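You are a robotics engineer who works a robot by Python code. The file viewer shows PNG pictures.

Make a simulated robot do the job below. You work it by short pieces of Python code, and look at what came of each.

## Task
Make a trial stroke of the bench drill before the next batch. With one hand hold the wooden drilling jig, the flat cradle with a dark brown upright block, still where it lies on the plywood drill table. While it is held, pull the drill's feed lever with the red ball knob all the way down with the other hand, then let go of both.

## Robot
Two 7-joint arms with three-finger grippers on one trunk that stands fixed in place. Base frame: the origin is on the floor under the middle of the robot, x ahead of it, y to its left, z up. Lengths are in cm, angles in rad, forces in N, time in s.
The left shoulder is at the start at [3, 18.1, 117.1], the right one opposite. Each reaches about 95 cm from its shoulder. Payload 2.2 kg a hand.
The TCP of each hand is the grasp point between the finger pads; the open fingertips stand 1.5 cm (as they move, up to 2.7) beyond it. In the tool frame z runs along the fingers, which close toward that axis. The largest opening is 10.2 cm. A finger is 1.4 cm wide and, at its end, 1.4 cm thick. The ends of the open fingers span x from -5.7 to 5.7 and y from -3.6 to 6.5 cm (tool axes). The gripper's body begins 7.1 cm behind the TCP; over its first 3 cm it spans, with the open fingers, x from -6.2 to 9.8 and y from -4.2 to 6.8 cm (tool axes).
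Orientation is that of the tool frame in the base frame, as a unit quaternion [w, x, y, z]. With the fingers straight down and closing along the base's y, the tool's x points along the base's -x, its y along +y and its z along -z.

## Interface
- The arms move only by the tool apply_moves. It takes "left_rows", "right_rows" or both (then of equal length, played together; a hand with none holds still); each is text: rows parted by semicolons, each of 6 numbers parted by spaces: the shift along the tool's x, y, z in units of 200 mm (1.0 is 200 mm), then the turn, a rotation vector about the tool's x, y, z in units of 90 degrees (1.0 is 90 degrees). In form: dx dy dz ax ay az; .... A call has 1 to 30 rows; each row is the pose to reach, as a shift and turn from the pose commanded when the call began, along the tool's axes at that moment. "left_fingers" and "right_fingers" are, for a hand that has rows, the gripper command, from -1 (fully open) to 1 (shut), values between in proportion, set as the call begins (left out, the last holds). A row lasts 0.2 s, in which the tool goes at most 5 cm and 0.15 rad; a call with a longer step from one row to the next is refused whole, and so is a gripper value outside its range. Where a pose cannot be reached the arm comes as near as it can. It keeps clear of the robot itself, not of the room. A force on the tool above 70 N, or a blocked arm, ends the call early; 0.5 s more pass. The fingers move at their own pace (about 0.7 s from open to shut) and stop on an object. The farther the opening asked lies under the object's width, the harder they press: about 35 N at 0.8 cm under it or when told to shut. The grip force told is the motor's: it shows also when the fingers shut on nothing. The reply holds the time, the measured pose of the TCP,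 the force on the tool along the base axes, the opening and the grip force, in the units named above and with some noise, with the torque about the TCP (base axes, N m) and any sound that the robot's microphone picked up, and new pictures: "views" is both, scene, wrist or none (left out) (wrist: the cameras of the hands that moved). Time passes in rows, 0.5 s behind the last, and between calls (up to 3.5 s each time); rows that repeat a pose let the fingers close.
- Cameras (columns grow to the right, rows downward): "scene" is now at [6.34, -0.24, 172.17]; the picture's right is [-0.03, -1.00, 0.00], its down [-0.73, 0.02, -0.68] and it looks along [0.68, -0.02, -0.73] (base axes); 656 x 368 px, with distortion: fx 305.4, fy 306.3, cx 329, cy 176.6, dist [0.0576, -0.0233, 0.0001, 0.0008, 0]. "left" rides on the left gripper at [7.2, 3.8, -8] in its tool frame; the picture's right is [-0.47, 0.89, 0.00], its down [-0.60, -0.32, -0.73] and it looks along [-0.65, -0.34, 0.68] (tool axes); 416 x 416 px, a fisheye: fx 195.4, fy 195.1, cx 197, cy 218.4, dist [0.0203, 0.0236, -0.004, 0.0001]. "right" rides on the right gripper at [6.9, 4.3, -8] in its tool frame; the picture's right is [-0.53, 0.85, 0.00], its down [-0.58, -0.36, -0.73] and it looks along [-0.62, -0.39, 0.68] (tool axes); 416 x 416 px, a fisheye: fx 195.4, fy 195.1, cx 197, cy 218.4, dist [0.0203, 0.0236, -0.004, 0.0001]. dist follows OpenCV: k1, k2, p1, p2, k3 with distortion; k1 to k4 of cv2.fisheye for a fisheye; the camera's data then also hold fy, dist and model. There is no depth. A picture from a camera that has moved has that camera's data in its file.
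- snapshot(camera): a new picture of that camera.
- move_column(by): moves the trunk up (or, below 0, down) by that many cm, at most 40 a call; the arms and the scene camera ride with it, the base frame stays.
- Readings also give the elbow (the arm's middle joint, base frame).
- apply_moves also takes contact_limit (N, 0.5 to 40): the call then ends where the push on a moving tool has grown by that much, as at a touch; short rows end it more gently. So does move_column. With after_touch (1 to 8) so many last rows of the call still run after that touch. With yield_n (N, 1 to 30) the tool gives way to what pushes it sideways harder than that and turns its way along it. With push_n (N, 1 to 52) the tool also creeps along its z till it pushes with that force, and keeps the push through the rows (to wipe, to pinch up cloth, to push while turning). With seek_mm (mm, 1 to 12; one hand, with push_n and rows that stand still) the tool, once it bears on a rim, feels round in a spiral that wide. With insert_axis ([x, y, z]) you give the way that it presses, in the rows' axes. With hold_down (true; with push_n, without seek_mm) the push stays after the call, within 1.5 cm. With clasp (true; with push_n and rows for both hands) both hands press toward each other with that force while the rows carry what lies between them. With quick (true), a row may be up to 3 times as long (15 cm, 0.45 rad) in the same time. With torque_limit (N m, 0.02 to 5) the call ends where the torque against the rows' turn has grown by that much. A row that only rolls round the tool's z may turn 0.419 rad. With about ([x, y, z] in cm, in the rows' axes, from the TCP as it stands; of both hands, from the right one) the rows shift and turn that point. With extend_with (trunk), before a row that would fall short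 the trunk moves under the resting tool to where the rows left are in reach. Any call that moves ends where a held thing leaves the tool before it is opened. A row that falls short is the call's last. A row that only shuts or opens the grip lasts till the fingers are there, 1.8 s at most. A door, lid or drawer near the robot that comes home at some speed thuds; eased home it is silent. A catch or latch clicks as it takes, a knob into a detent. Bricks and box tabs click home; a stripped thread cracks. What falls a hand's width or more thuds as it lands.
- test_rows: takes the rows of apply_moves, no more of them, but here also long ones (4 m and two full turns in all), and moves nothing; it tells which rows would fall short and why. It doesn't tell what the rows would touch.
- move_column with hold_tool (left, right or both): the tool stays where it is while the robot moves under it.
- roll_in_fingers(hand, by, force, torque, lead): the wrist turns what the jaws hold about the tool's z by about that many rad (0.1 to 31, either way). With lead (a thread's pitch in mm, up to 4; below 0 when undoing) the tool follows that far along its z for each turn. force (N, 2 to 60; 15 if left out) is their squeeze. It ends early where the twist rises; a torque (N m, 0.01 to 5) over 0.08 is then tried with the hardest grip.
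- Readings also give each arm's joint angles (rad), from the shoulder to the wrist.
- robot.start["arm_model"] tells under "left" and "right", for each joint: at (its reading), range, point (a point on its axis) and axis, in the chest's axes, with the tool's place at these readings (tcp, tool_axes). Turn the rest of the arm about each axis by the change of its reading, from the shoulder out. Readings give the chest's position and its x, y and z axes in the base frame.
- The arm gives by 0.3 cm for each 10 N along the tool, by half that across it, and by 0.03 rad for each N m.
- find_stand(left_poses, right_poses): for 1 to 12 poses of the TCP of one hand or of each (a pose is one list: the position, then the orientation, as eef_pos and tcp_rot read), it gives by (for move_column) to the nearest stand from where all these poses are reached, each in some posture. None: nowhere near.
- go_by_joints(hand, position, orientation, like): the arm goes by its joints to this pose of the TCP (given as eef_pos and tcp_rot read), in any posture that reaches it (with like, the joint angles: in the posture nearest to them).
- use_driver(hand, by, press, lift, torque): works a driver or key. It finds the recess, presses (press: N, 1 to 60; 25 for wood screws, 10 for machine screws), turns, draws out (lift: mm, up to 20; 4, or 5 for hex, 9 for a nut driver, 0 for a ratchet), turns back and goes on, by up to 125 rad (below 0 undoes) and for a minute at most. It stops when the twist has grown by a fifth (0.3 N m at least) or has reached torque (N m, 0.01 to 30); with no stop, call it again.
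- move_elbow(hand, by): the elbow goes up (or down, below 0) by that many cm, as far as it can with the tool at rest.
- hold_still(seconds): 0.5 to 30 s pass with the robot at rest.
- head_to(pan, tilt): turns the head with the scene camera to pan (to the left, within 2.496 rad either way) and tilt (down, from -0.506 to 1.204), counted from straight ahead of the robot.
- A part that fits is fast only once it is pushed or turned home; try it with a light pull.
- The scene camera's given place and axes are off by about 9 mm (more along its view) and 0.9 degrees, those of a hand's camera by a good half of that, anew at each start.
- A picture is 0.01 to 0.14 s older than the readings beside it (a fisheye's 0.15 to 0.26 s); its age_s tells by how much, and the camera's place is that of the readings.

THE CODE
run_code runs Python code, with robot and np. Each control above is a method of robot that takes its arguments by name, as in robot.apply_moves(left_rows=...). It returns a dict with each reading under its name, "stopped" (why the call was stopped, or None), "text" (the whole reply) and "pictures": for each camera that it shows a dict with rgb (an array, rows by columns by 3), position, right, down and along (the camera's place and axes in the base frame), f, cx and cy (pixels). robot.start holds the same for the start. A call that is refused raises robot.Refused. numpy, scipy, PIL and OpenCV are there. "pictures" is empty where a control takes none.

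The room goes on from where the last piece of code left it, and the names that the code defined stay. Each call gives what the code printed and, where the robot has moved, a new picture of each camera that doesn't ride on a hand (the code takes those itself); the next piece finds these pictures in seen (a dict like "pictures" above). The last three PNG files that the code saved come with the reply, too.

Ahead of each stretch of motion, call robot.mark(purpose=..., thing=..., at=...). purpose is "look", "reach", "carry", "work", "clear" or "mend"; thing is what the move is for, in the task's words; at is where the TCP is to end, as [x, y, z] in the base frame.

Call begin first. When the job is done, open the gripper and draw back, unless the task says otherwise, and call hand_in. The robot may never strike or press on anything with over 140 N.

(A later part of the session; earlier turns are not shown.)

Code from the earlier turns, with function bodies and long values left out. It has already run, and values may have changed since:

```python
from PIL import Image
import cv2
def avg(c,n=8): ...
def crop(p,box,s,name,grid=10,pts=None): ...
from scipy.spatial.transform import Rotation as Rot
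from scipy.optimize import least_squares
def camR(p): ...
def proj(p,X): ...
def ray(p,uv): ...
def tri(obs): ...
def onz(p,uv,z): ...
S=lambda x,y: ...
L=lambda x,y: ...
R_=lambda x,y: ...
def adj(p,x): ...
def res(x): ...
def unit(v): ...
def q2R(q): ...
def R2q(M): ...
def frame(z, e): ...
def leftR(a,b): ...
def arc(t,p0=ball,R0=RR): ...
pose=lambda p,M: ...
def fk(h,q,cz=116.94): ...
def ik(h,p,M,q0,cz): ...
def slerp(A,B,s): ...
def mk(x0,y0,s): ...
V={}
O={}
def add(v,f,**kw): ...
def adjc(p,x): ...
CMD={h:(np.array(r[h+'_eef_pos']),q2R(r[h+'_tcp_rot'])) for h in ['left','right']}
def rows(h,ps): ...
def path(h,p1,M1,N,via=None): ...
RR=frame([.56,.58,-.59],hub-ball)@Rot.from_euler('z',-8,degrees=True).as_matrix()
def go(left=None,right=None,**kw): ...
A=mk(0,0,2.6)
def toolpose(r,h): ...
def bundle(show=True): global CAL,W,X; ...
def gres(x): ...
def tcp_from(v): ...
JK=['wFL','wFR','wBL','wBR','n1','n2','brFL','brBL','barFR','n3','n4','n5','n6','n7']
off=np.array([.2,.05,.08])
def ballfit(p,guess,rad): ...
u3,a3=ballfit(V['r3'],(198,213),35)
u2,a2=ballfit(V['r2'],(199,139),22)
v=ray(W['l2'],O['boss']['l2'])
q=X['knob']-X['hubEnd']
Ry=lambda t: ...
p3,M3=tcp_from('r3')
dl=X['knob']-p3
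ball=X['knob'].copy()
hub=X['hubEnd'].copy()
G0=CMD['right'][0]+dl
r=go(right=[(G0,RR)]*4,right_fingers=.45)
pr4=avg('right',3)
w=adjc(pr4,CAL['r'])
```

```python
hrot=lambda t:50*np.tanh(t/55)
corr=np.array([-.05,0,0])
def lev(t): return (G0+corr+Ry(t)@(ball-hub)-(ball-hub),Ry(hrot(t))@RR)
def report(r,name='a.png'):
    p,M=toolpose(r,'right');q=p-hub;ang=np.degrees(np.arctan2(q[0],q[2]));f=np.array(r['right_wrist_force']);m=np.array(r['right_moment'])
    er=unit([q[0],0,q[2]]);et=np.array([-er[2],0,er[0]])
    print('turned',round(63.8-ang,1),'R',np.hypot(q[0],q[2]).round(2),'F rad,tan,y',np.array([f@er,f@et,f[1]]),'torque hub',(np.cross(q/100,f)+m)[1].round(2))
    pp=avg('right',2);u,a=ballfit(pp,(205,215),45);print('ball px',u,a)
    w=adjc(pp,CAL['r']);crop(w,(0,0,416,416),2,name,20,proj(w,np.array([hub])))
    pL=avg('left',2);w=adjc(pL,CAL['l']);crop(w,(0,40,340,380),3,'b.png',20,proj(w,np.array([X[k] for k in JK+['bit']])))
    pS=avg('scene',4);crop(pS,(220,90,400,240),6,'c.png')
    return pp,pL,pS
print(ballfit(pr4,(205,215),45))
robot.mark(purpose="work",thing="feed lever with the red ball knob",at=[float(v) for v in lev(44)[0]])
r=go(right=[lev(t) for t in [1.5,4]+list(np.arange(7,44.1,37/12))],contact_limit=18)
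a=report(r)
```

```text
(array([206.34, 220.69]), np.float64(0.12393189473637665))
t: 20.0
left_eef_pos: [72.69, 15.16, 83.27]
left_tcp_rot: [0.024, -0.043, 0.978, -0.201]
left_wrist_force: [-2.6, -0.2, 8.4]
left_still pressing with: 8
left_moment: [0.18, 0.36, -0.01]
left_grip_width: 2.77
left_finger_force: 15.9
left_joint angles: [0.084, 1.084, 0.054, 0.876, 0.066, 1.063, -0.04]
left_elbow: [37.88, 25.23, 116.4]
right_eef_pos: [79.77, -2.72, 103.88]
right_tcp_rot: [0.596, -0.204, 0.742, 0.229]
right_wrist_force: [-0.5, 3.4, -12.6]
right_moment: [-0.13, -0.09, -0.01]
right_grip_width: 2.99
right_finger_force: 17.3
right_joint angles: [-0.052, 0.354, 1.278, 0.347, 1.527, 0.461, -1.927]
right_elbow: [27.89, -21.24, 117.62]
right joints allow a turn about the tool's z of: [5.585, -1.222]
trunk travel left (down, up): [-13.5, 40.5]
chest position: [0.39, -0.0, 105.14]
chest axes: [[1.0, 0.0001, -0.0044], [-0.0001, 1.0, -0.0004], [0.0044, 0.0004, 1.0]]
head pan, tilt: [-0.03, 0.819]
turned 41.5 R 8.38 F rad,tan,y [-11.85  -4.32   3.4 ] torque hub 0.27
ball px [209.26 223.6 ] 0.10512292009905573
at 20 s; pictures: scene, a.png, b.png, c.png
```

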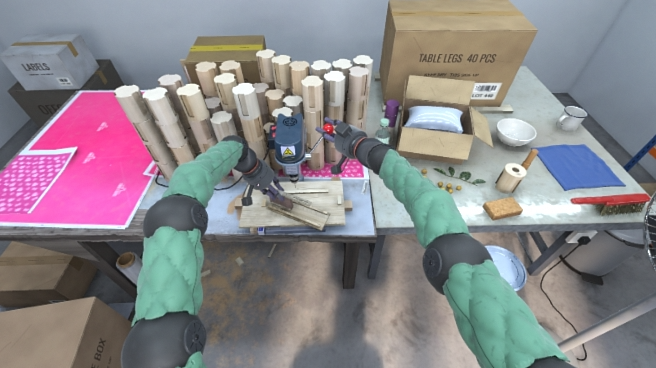

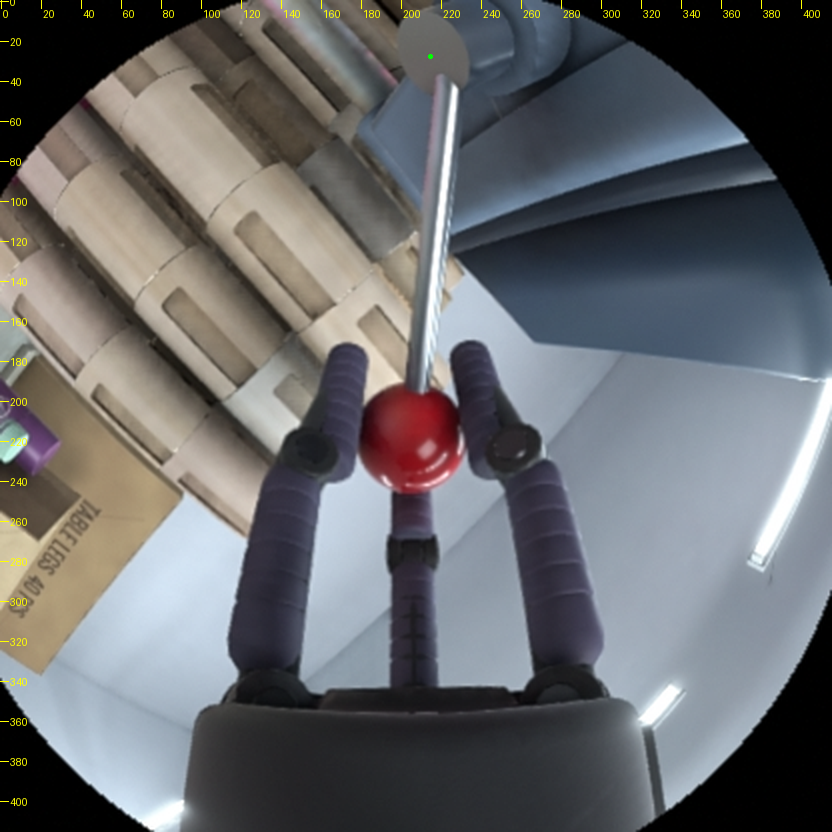

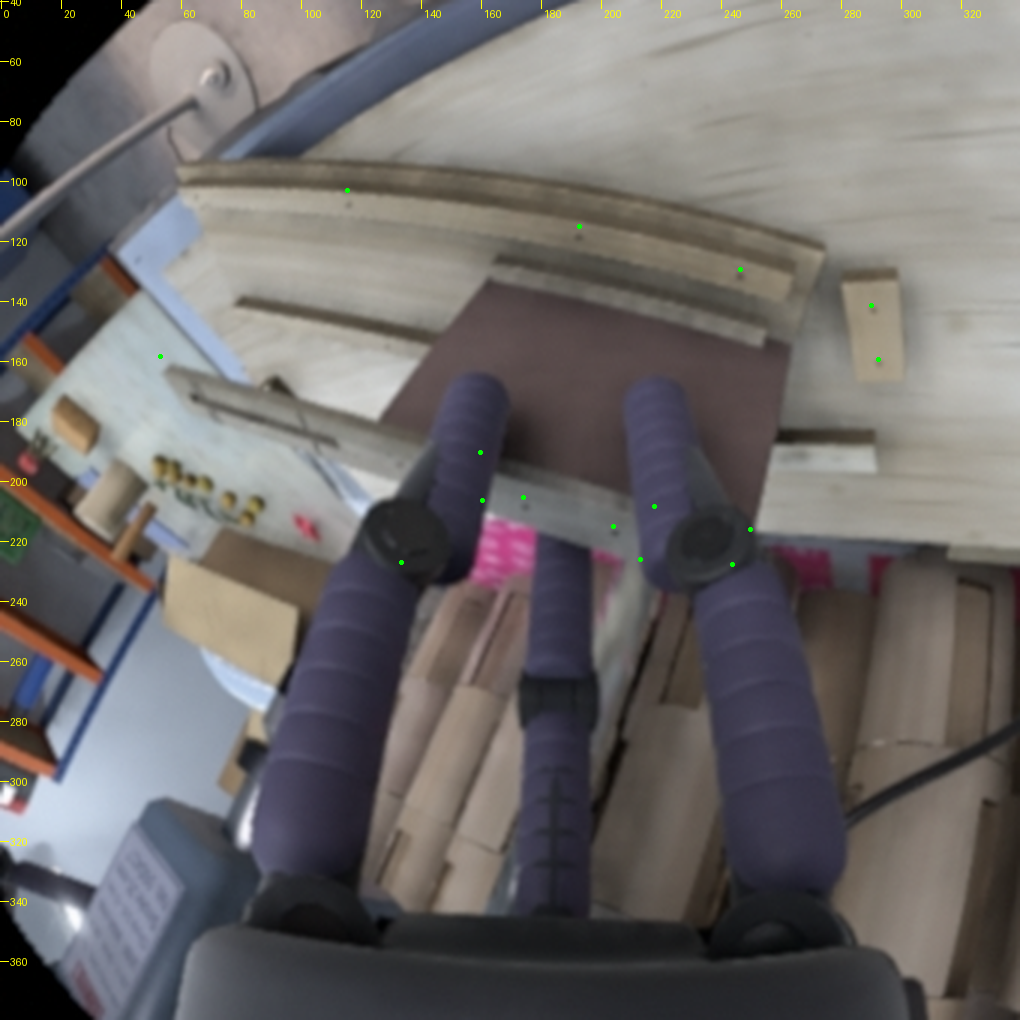

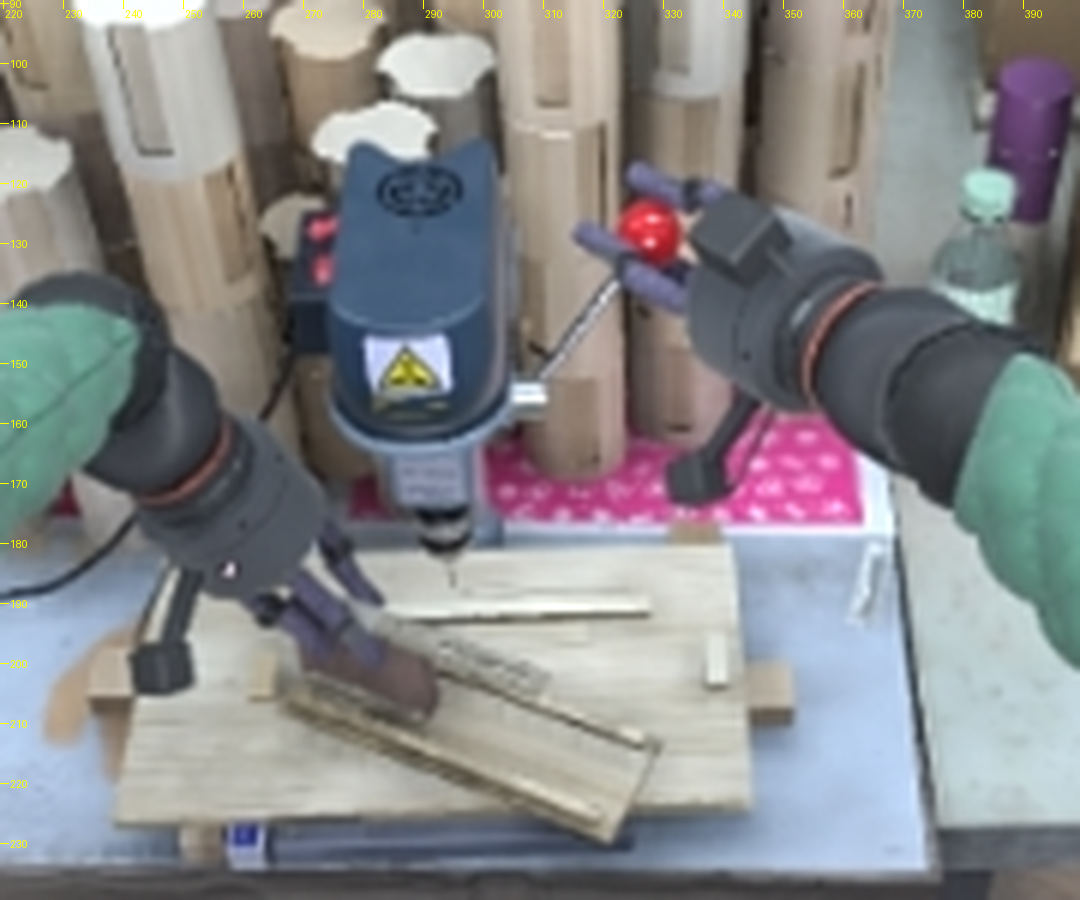

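```python
def fit_seg(t0,t1,dcorr,step=3.2,blend=4):
    global corr
    ts=np.linspace(t0,t1,int(np.ceil(abs(t1-t0)/step))+1)[1:];out=[]
    e0=CMD['right'][0]-lev(t0)[0];E0=CMD['right'][1]
    for i,t in enumerate(ts):
        p,M=lev(t);out.append((p+e0*max(0,1-(i+1)/blend),M))
    return out
HC=G0+corr-(ball-hub)*[1,0,1]+np.array([.2,.05,-.2])   # commanded centre, in the knob's plane
RV=(G0+corr-HC)*[1,0,1]
def lev(t): return (HC+Ry(t)@RV,Ry(hrot(t))@RR)
def angle_of(p):
    q=p-HC;return np.degrees(np.arctan2(RV[0],RV[2])-np.arctan2(q[0],q[2]))
t0=angle_of(CMD['right'][0]);print(t0,lev(t0)[0]-CMD['right'][0])
seg=fit_seg(t0,95,0)
print(robot.test_rows(right_rows=rows('right',seg))['text'])
robot.mark(purpose="work",thing="feed lever with the red ball knob",at=[float(v) for v in seg[-1][0]])
r=go(right=seg,contact_limit=14)
b=report(r)
```

```text
43.87992551368858 [-0.07  0.05 -0.2 ]
every row is in reach
t: 23.6
left_eef_pos: [72.68, 15.24, 83.35]
left_tcp_rot: [0.023, -0.043, 0.978, -0.201]
left_wrist_force: [-3.4, -0.2, 7.5]
left_still pressing with: 8
left_moment: [0.16, 0.42, -0.01]
left_grip_width: 2.77
left_finger_force: 15.8
left_joint angles: [0.084, 1.087, 0.052, 0.873, 0.066, 1.066, -0.038]
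left_elbow: [38.11, 25.56, 116.28]
right_eef_pos: [72.76, -2.9, 103.61]
right_tcp_rot: [0.683, -0.23, 0.664, 0.202]
right_wrist_force: [8.0, 3.3, -4.8]
right_moment: [-0.1, -0.16, -0.02]
right_grip_width: 2.99
right_finger_force: 17.0
right_joint angles: [-0.026, 0.084, 1.513, 0.581, 2.122, 0.668, -2.688]
right_elbow: [23.1, -22.91, 118.89]
right joints allow a turn about the tool's z of: [5.934, -0.349]
trunk travel left (down, up): [-13.5, 40.5]
chest position: [0.38, -0.0, 105.19]
chest axes: [[1.0, 0.0, -0.0044], [0.0, 1.0, -0.0004], [0.0044, 0.0004, 1.0]]
head pan, tilt: [-0.03, 0.819]
turned 90.9 R 8.41 F rad,tan,y [-7.92 -4.93  3.3 ] torque hub 0.25
ball px [214.84 229.44] 0.07377137292271488
at 24 s; pictures: scene, a.png, b.png, c.png
```

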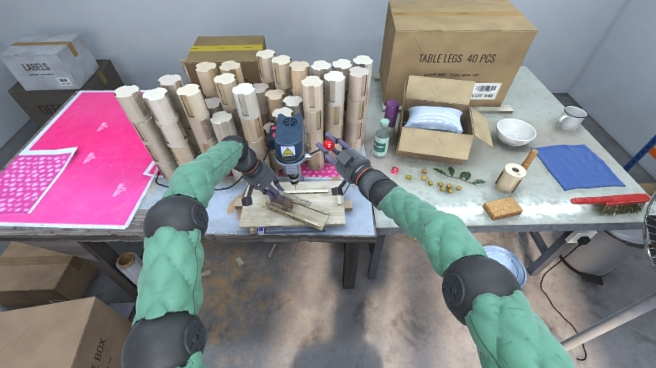

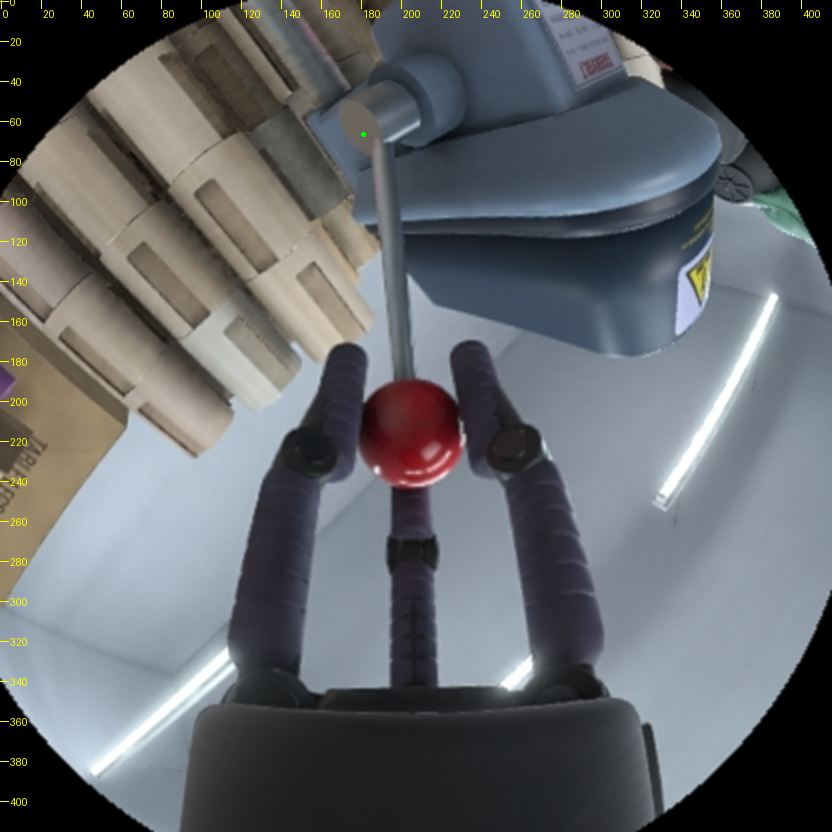

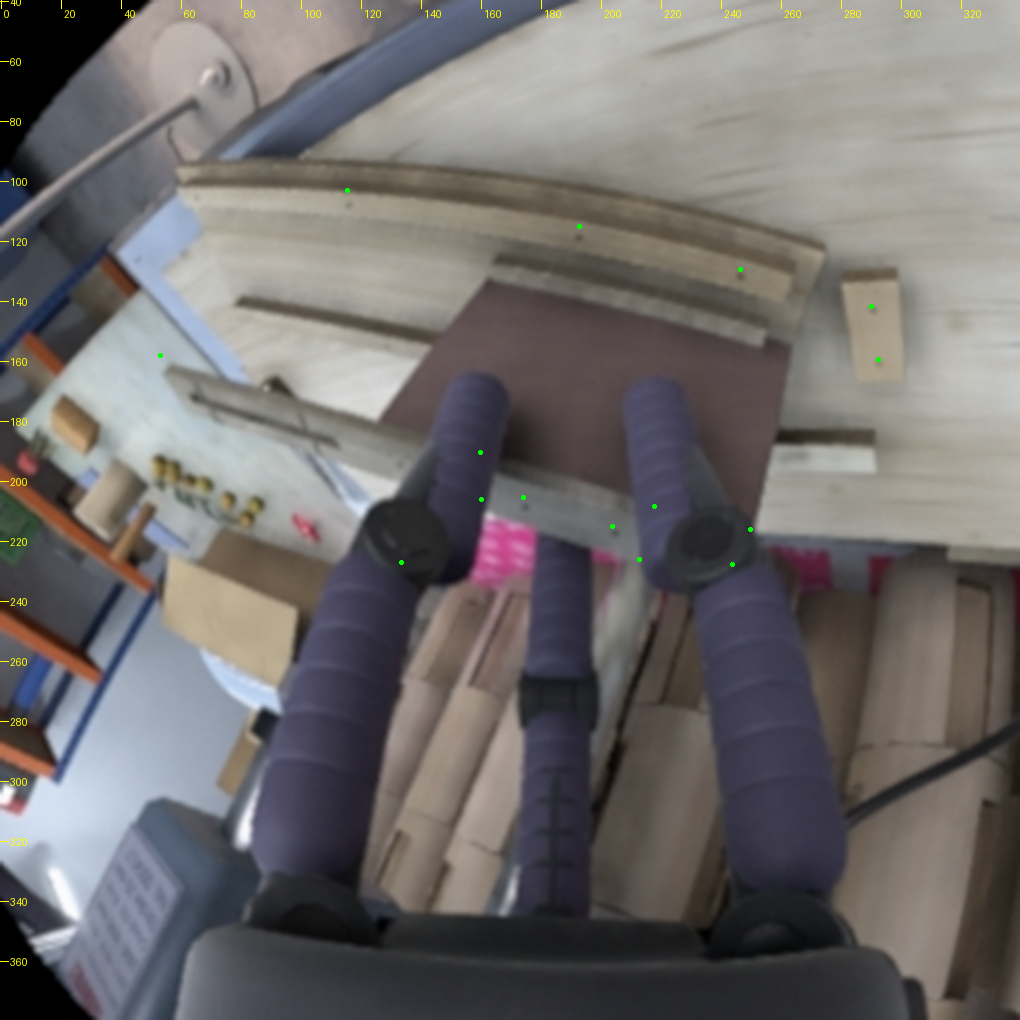

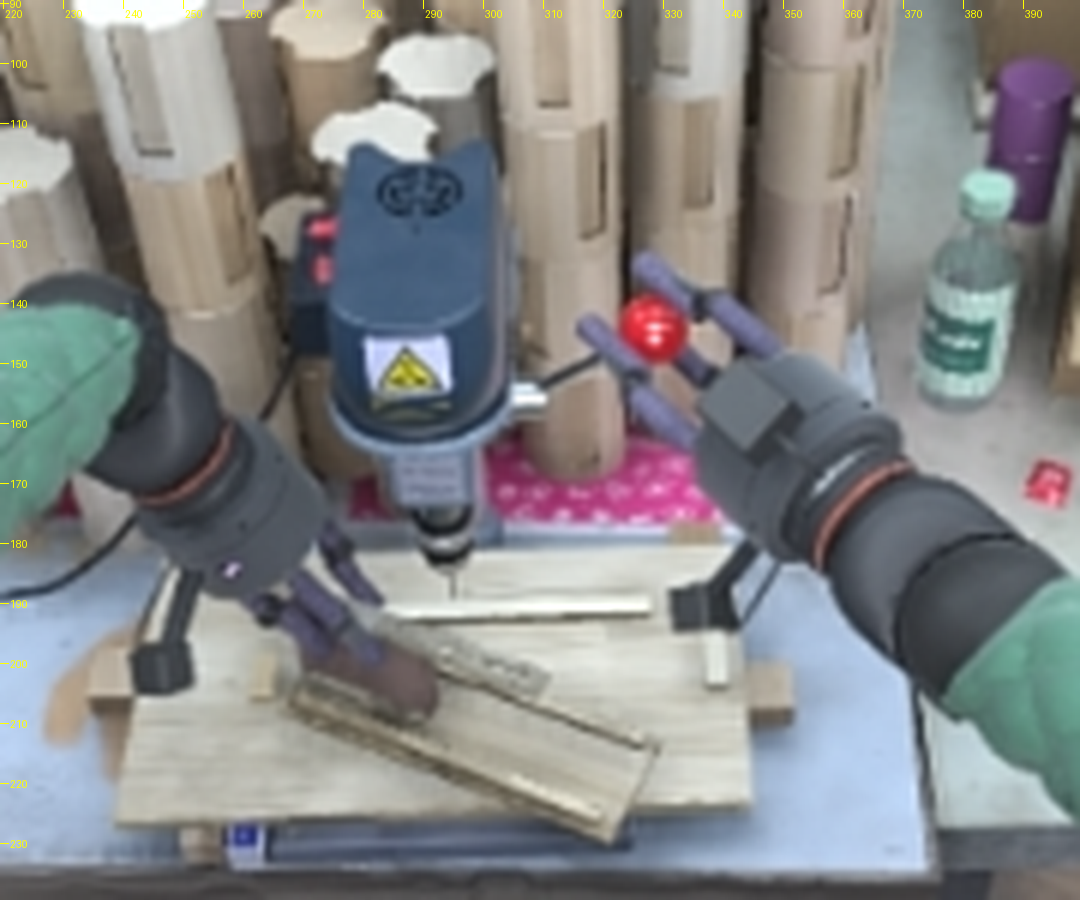

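```python
h95=hrot(95)
def lev(t):
    s=np.clip((t-20)/75,0,1)
    return (HC+Ry(t)@RV*(1-.018*s)+np.array([0,.08*s,0]),Ry(min(hrot(t),h95))@RR)
seg=fit_seg(95,150,0,step=2.5)
tt=robot.test_rows(right_rows=rows('right',seg))['text'];print(tt)
print(robot.test_rows(right_rows=rows('right',fit_seg(95,215,0,step=5)))['text'])
if 'every row' in tt:
    robot.mark(purpose="work",thing="feed lever with the red ball knob",at=[float(v) for v in seg[-1][0]])
    r=go(right=seg,contact_limit=12)
    c_=report(r)
```

```text
every row is in reach
every row is in reach
t: 26.4
left_eef_pos: [72.68, 15.24, 83.34]
left_tcp_rot: [0.023, -0.043, 0.978, -0.201]
left_wrist_force: [-3.1, -0.5, 9.0]
left_still pressing with: 8
left_moment: [0.16, 0.45, -0.02]
left_grip_width: 2.77
left_finger_force: 15.2
left_joint angles: [0.084, 1.093, 0.051, 0.867, 0.066, 1.07, -0.037]
left_elbow: [38.01, 25.15, 115.87]
right_eef_pos: [70.7, -2.91, 102.1]
right_tcp_rot: [0.689, -0.227, 0.659, 0.198]
right_wrist_force: [4.3, 2.1, -3.7]
right_moment: [0.04, 0.17, -0.02]
right_grip_width: 3.02
right_finger_force: 18.0
right_joint angles: [-0.016, 0.049, 1.475, 0.75, 2.22, 0.74, -2.82]
right_elbow: [22.88, -23.25, 120.07]
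right joints allow a turn about the tool's z of: [6.109, -0.175]
trunk travel left (down, up): [-13.6, 40.4]
chest position: [0.37, 0.08, 104.97]
chest axes: [[1.0, 0.0001, -0.0037], [-0.0001, 1.0, -0.0002], [0.0037, 0.0002, 1.0]]
head pan, tilt: [-0.03, 0.819]
stopped in row 12 (right hand): the force on the tool changed by as much as was asked; the commanded pose now lies on the row's line, as far along as the tool got
turned 108.4 R 8.39 F rad,tan,y [-5.65 -0.46  2.1 ] torque hub 0.21
ball px [207.34 220.48] 0.08705570059006279
at 26 s; pictures: scene, a.png, b.png, c.png
```

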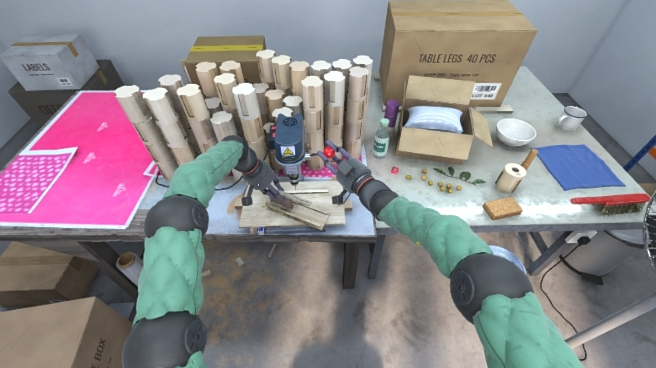

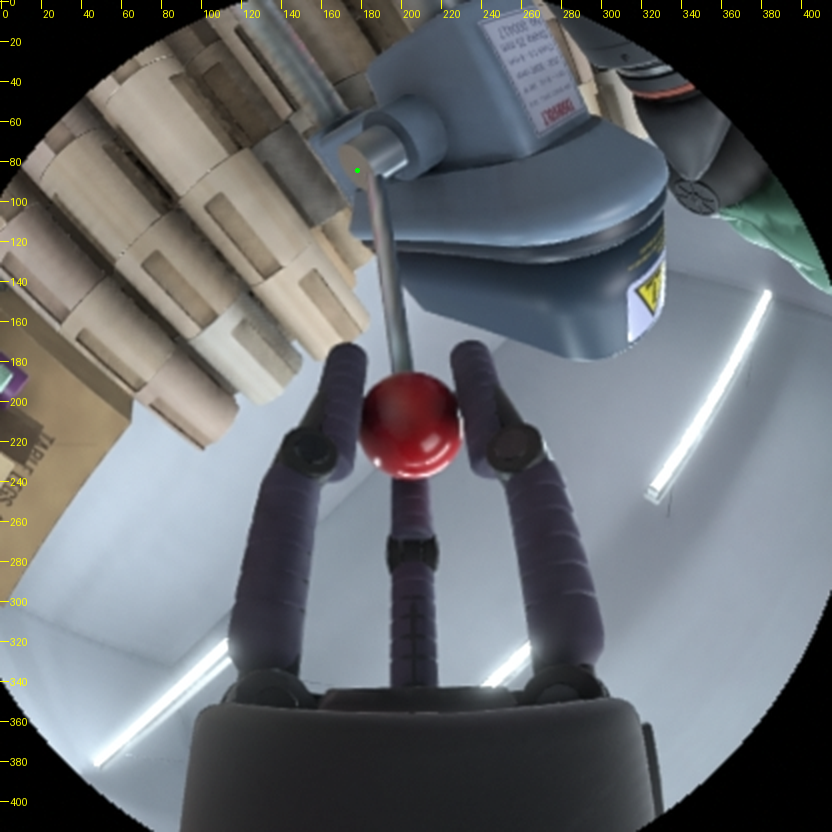

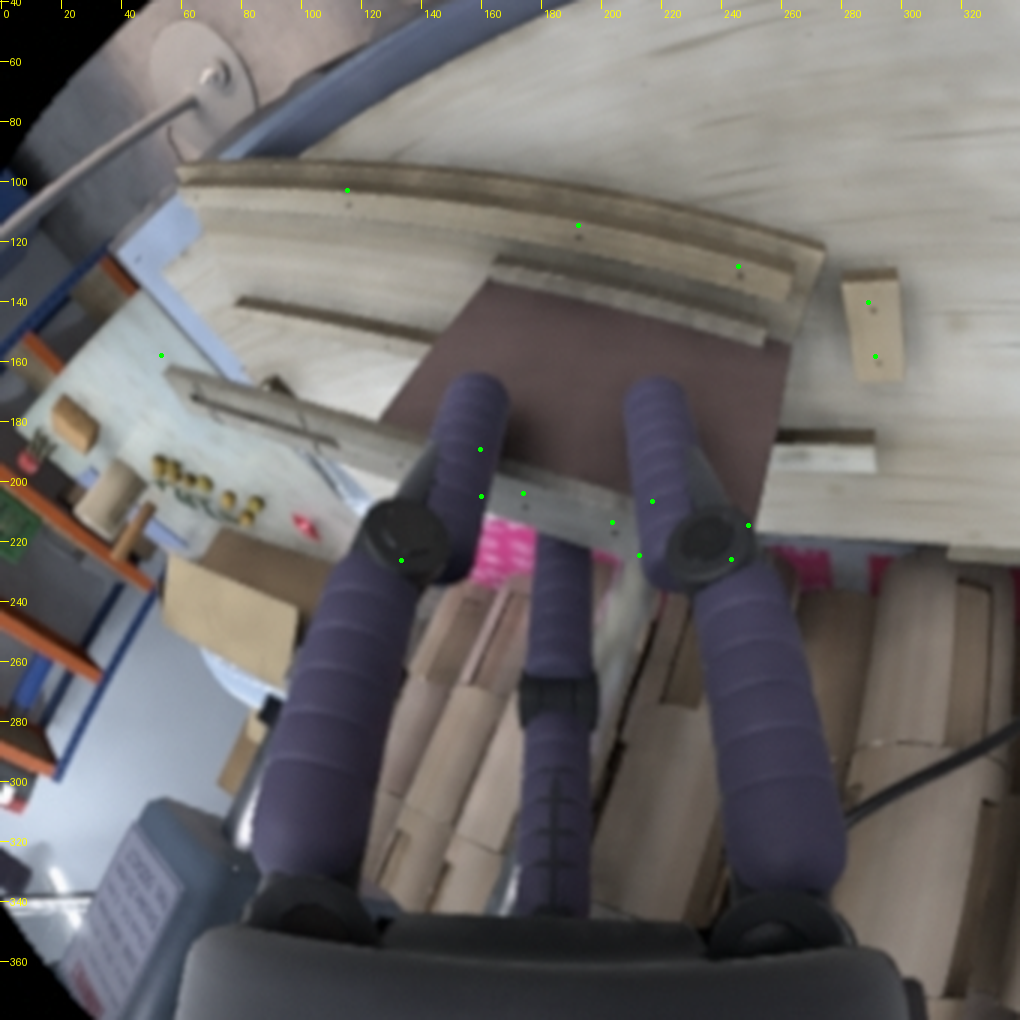

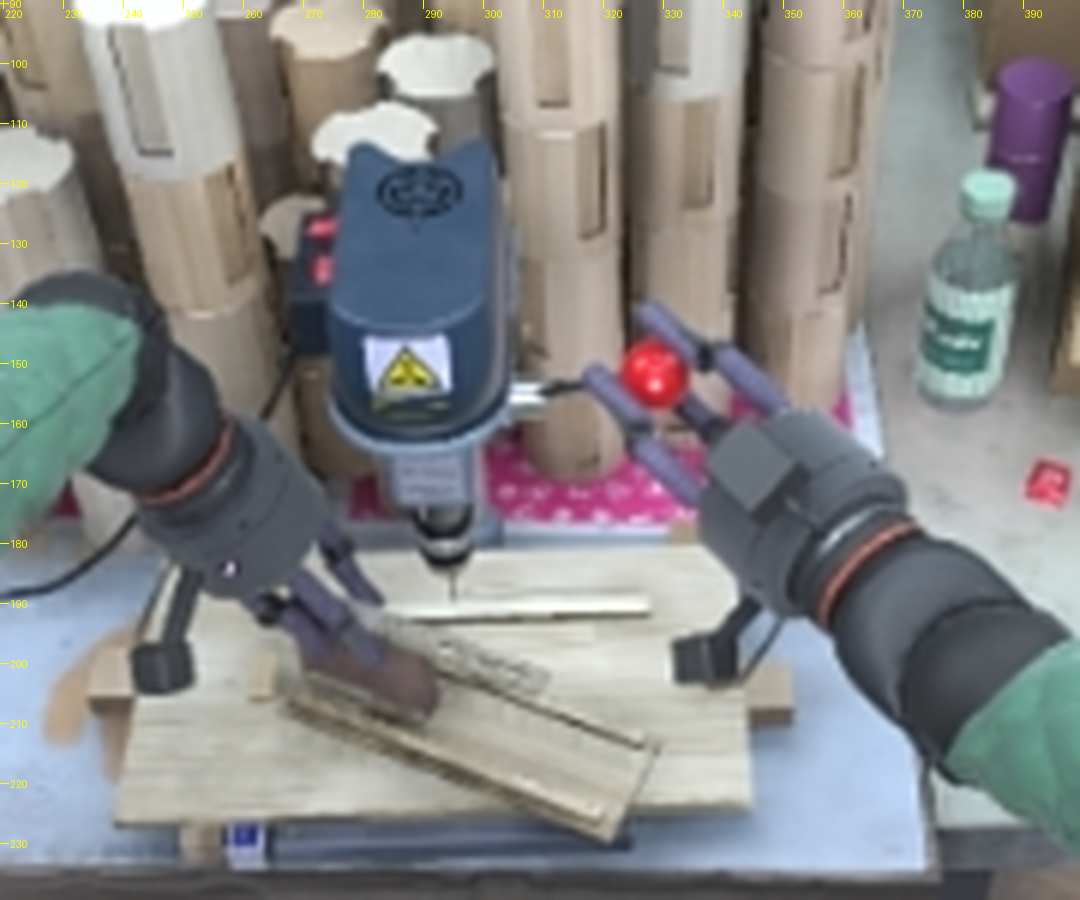

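```python
crop(c_[0],(225,0,310,75),10,'lab.png',0); Image.open('lab.png').rotate(205,Image.BICUBIC).save('lab.png')
pS_,MS=CMD['right']; HM=np.array([76.7,0,96.05])
def rel(dt,p=pS_,M=MS): return (HM+Ry(dt)@(p-HM),M)
seg=[rel(t) for t in [2,4,5.5,6.7,7.5,7.5,7.5]]
robot.mark(purpose="work",thing="feed lever with the red ball knob",at=[float(v) for v in seg[-1][0]])
r=go(right=seg,contact_limit=28)
d_=report(r); Image.open('lab.png').save('b.png')
```

```text
t: 28.2
left_eef_pos: [72.64, 15.25, 83.36]
left_tcp_rot: [0.027, -0.043, 0.978, -0.201]
left_wrist_force: [-1.2, 0.7, 7.3]
left_mean force: [-0.81, 0.82, 6.77]
left_still pressing with: 8
left_moment: [0.07, 0.33, -0.04]
left_grip_width: 2.77
left_finger_force: 15.8
left_joint angles: [0.086, 1.082, 0.056, 0.878, 0.068, 1.059, -0.042]
left_elbow: [38.09, 25.13, 116.77]
right_eef_pos: [70.03, -2.94, 101.68]
right_tcp_rot: [0.694, -0.229, 0.655, 0.194]
right_wrist_force: [8.5, 1.6, -1.6]
right_mean force: [8.48, 1.28, -1.3]
right_moment: [-0.07, -0.18, -0.03]
right_grip_width: 3.0
right_finger_force: 17.4
right_joint angles: [-0.009, 0.031, 1.506, 0.756, 2.236, 0.764, -2.855]
right_elbow: [22.44, -23.11, 119.72]
right joints allow a turn about the tool's z of: [6.109, -0.175]
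trunk travel left (down, up): [-13.6, 40.4]
chest position: [0.48, 0.0, 104.98]
chest axes: [[1.0, 0.0, -0.0043], [0.0, 1.0, -0.0003], [0.0043, 0.0003, 1.0]]
head pan, tilt: [-0.03, 0.819]
turned 113.6 R 8.6 F rad,tan,y [-7.52 -4.27  1.6 ] torque hub 0.19
ball px [208.09 216.73] 0.10032216382775003
at 28 s; pictures: scene, a.png, c.png, b.png
```

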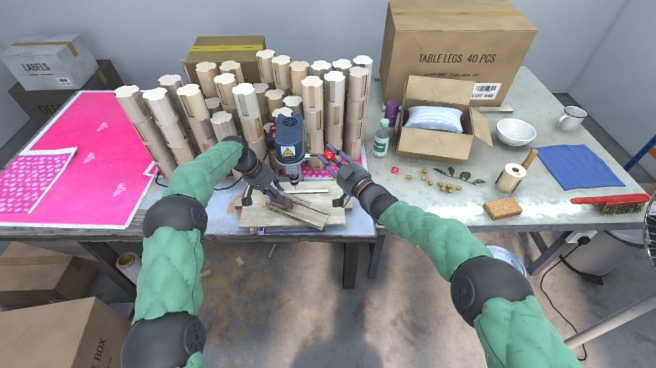

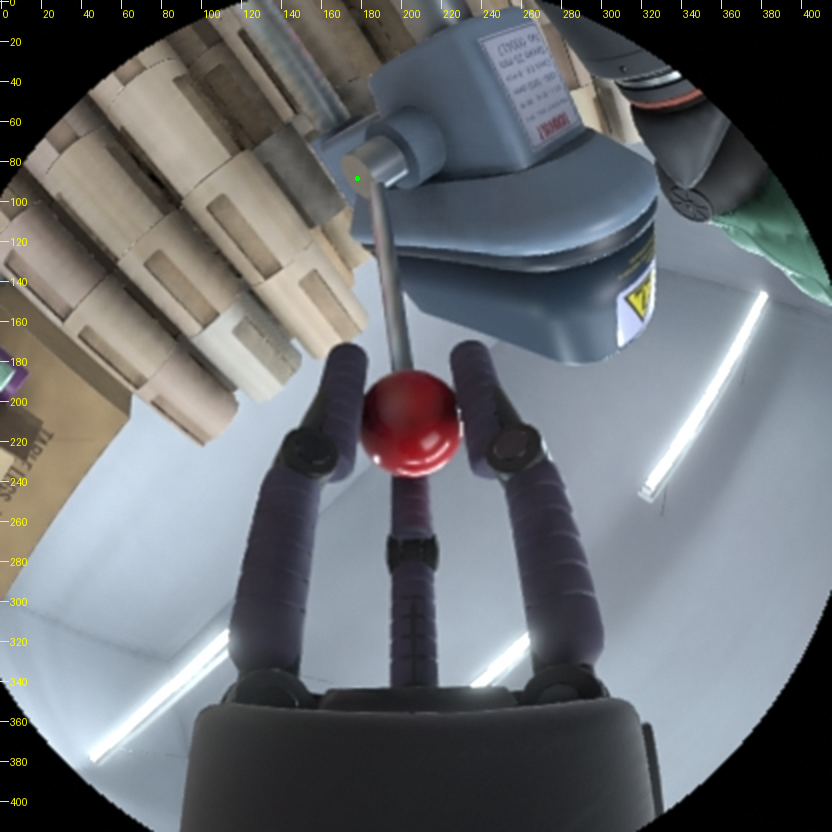

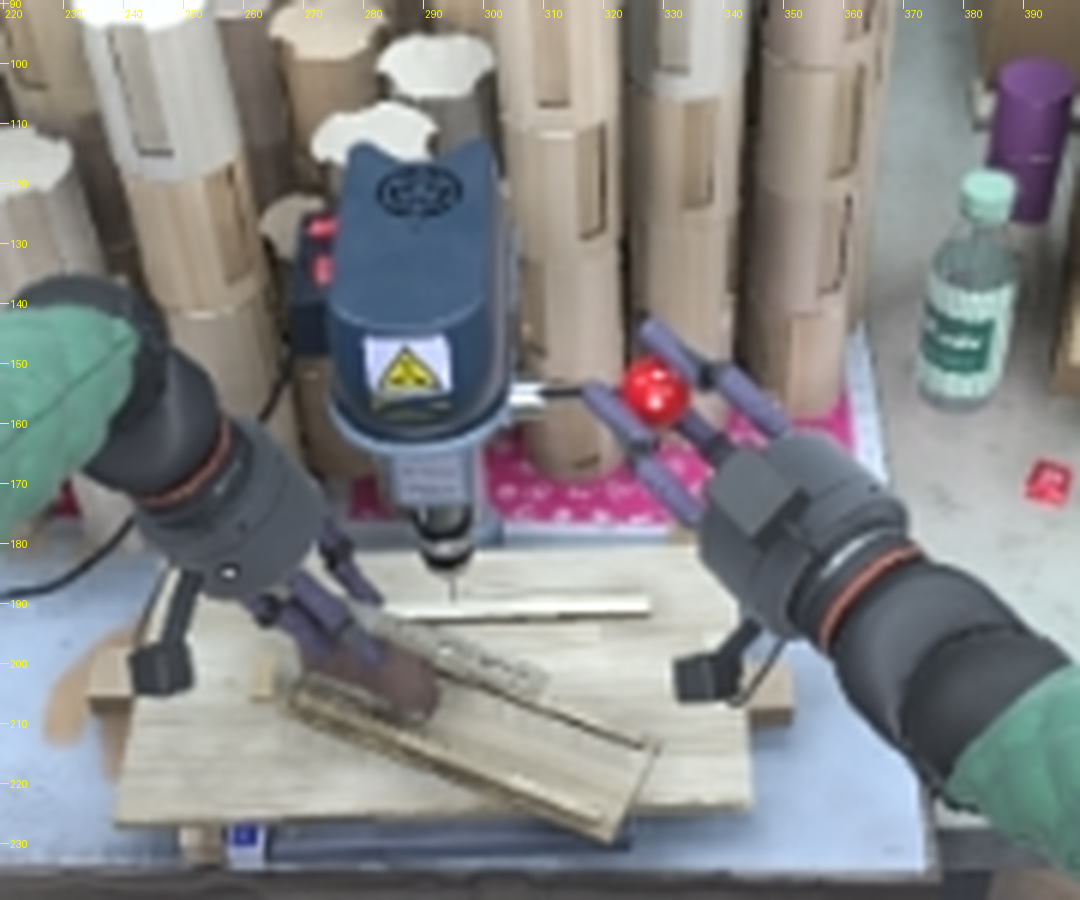

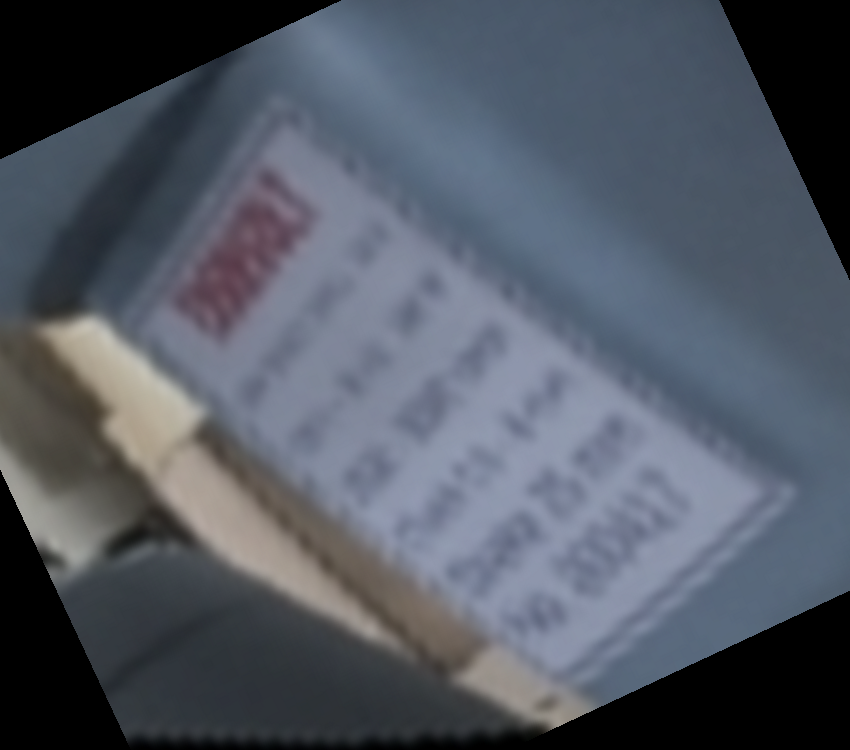

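```python
def rel(dt,dr=0,p=pS_,M=MS):
    q=Ry(dt)@(p-HM); return (HM+q+dr*unit(q*[1,0,1]),M)
seg=[rel(t,dr) for t,dr in [(9,-.05),(10.6,-.1),(12,-.15),(13.2,-.17),(14,-.18),(14,-.18),(14,-.18)]]
robot.mark(purpose="work",thing="feed lever with the red ball knob",at=[float(v) for v in seg[-1][0]])
r=go(right=seg,contact_limit=26)
e_=report(r)
```

```text
t: 29.8
left_eef_pos: [72.64, 15.25, 83.36]
left_tcp_rot: [0.027, -0.043, 0.978, -0.201]
left_wrist_force: [-2.1, -1.0, 8.0]
left_mean force: [-1.72, 0.03, 8.21]
left_still pressing with: 8
left_moment: [0.13, 0.33, -0.02]
left_grip_width: 2.77
left_finger_force: 16.1
left_joint angles: [0.086, 1.091, 0.052, 0.869, 0.068, 1.063, -0.042]
left_elbow: [37.76, 25.15, 116.32]
right_eef_pos: [69.5, -3.14, 101.11]
right_tcp_rot: [0.696, -0.23, 0.652, 0.194]
right_wrist_force: [2.5, 3.5, 4.5]
right_mean force: [2.76, 3.91, 4.41]
right_moment: [-0.05, -0.2, 0.0]
right_grip_width: 3.04
right_finger_force: 17.7
right_joint angles: [-0.002, 0.031, 1.52, 0.756, 2.239, 0.782, -2.869]
right_elbow: [22.43, -23.23, 119.57]
right joints allow a turn about the tool's z of: [6.109, -0.175]
trunk travel left (down, up): [-13.6, 40.4]
chest position: [0.28, 0.03, 104.97]
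chest axes: [[1.0, 0.0001, -0.0029], [-0.0001, 1.0, -0.0006], [0.0029, 0.0006, 1.0]]
head pan, tilt: [-0.03, 0.819]
turned 118.7 R 8.67 F rad,tan,y [ 0.54 -5.12  3.5 ] torque hub 0.24
ball px [208.6  216.56] 0.09786385296351147
at 30 s; pictures: scene, a.png, b.png, c.png
```

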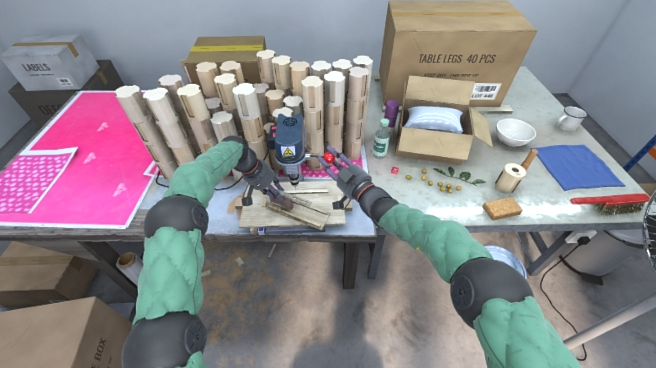

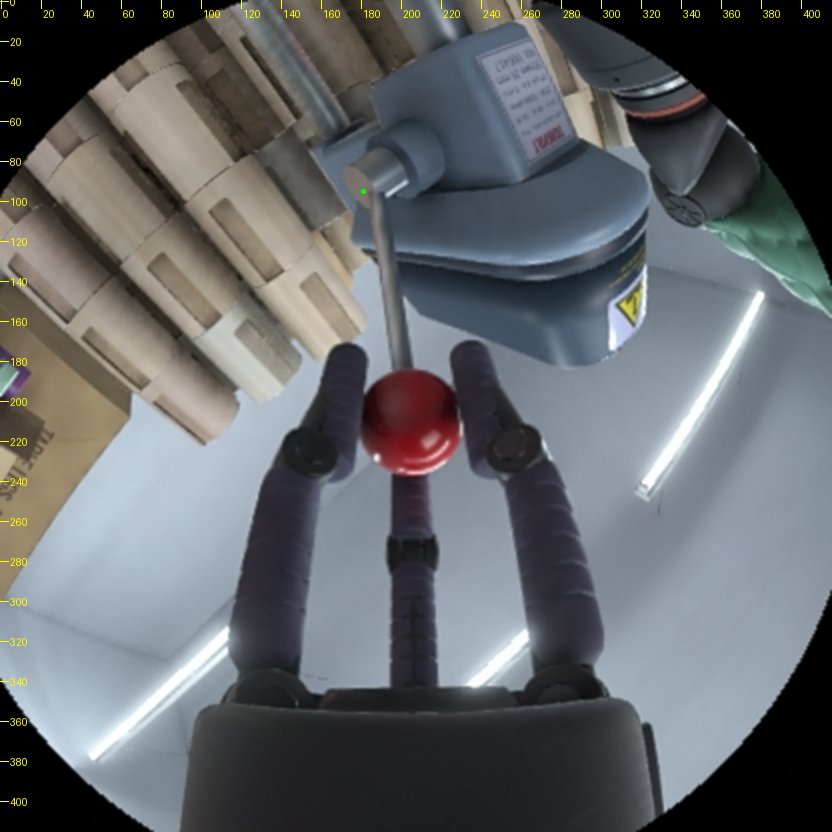

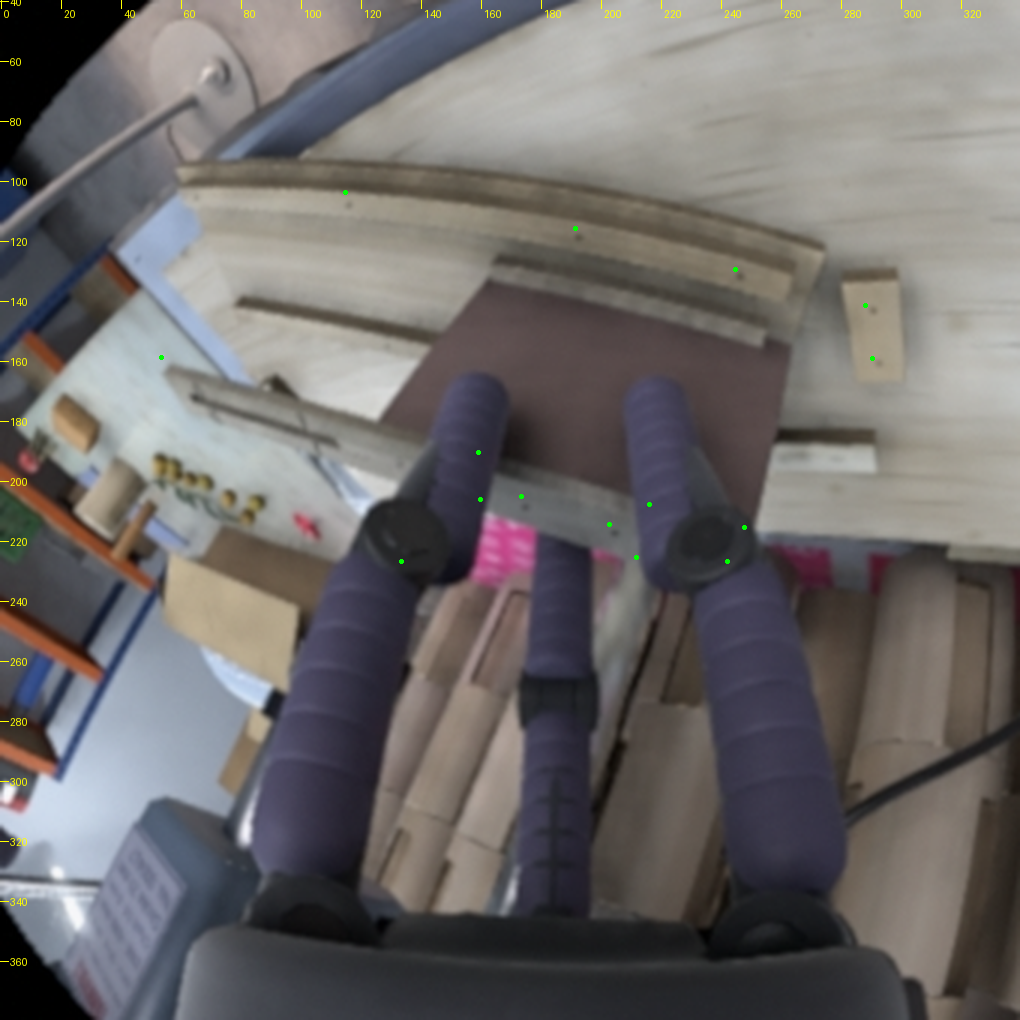

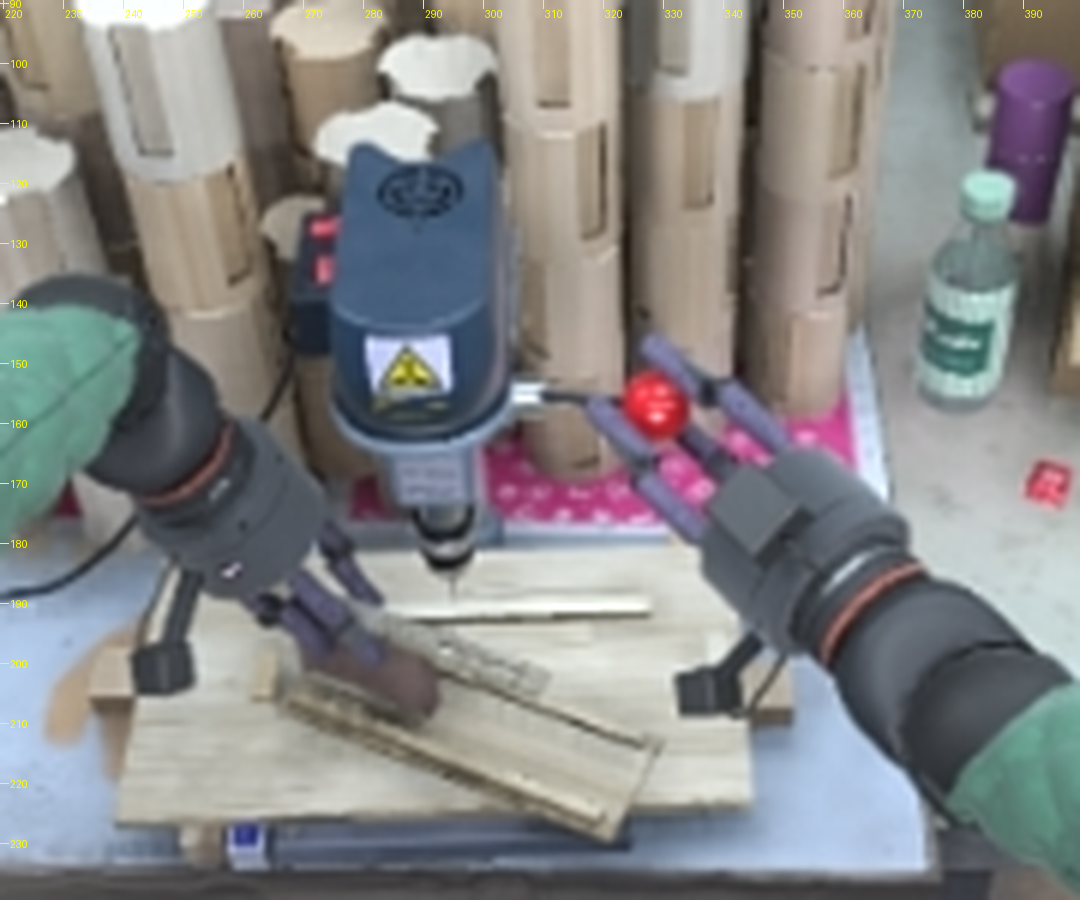

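```python
seg=[rel(t,dr) for t,dr in [(15.5,-.17),(17,-.16),(18.2,-.15),(19.2,-.14),(19.8,-.14),(19.8,-.14),(19.8,-.14)]]
robot.mark(purpose="work",thing="feed lever with the red ball knob",at=[float(v) for v in seg[-1][0]])
r=go(right=seg,contact_limit=26)
f_=report(r)
```

```text
t: 31.4
left_eef_pos: [72.64, 15.25, 83.36]
left_tcp_rot: [0.027, -0.043, 0.978, -0.201]
left_wrist_force: [-1.9, 0.8, 8.4]
left_mean force: [-1.14, -0.36, 7.39]
left_still pressing with: 8
left_moment: [0.12, 0.32, 0.0]
left_grip_width: 2.77
left_finger_force: 15.8
left_joint angles: [0.086, 1.093, 0.052, 0.867, 0.068, 1.065, -0.04]
left_elbow: [38.31, 25.29, 116.58]
right_eef_pos: [68.96, -3.04, 100.42]
right_tcp_rot: [0.696, -0.231, 0.651, 0.195]
right_wrist_force: [-0.6, 2.8, 6.6]
right_mean force: [-0.78, 2.58, 7.2]
right_moment: [-0.02, -0.17, 0.01]
right_grip_width: 3.04
right_finger_force: 18.1
right_joint angles: [0.003, 0.052, 1.47, 0.829, 2.267, 0.815, -2.915]
right_elbow: [22.89, -23.97, 119.78]
right joints allow a turn about the tool's z of: [6.109, -0.175]
trunk travel left (down, up): [-13.6, 40.4]
chest position: [0.23, 0.01, 104.94]
chest axes: [[1.0, 0.0, -0.0024], [0.0, 1.0, -0.0004], [0.0024, 0.0004, 1.0]]
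head pan, tilt: [-0.03, 0.819]
turned 124.4 R 8.76 F rad,tan,y [ 3.76 -5.46  2.8 ] torque hub 0.31
ball px [208.6  225.58] 0.08726690425807668
at 31 s; pictures: scene, a.png, b.png, c.png
```

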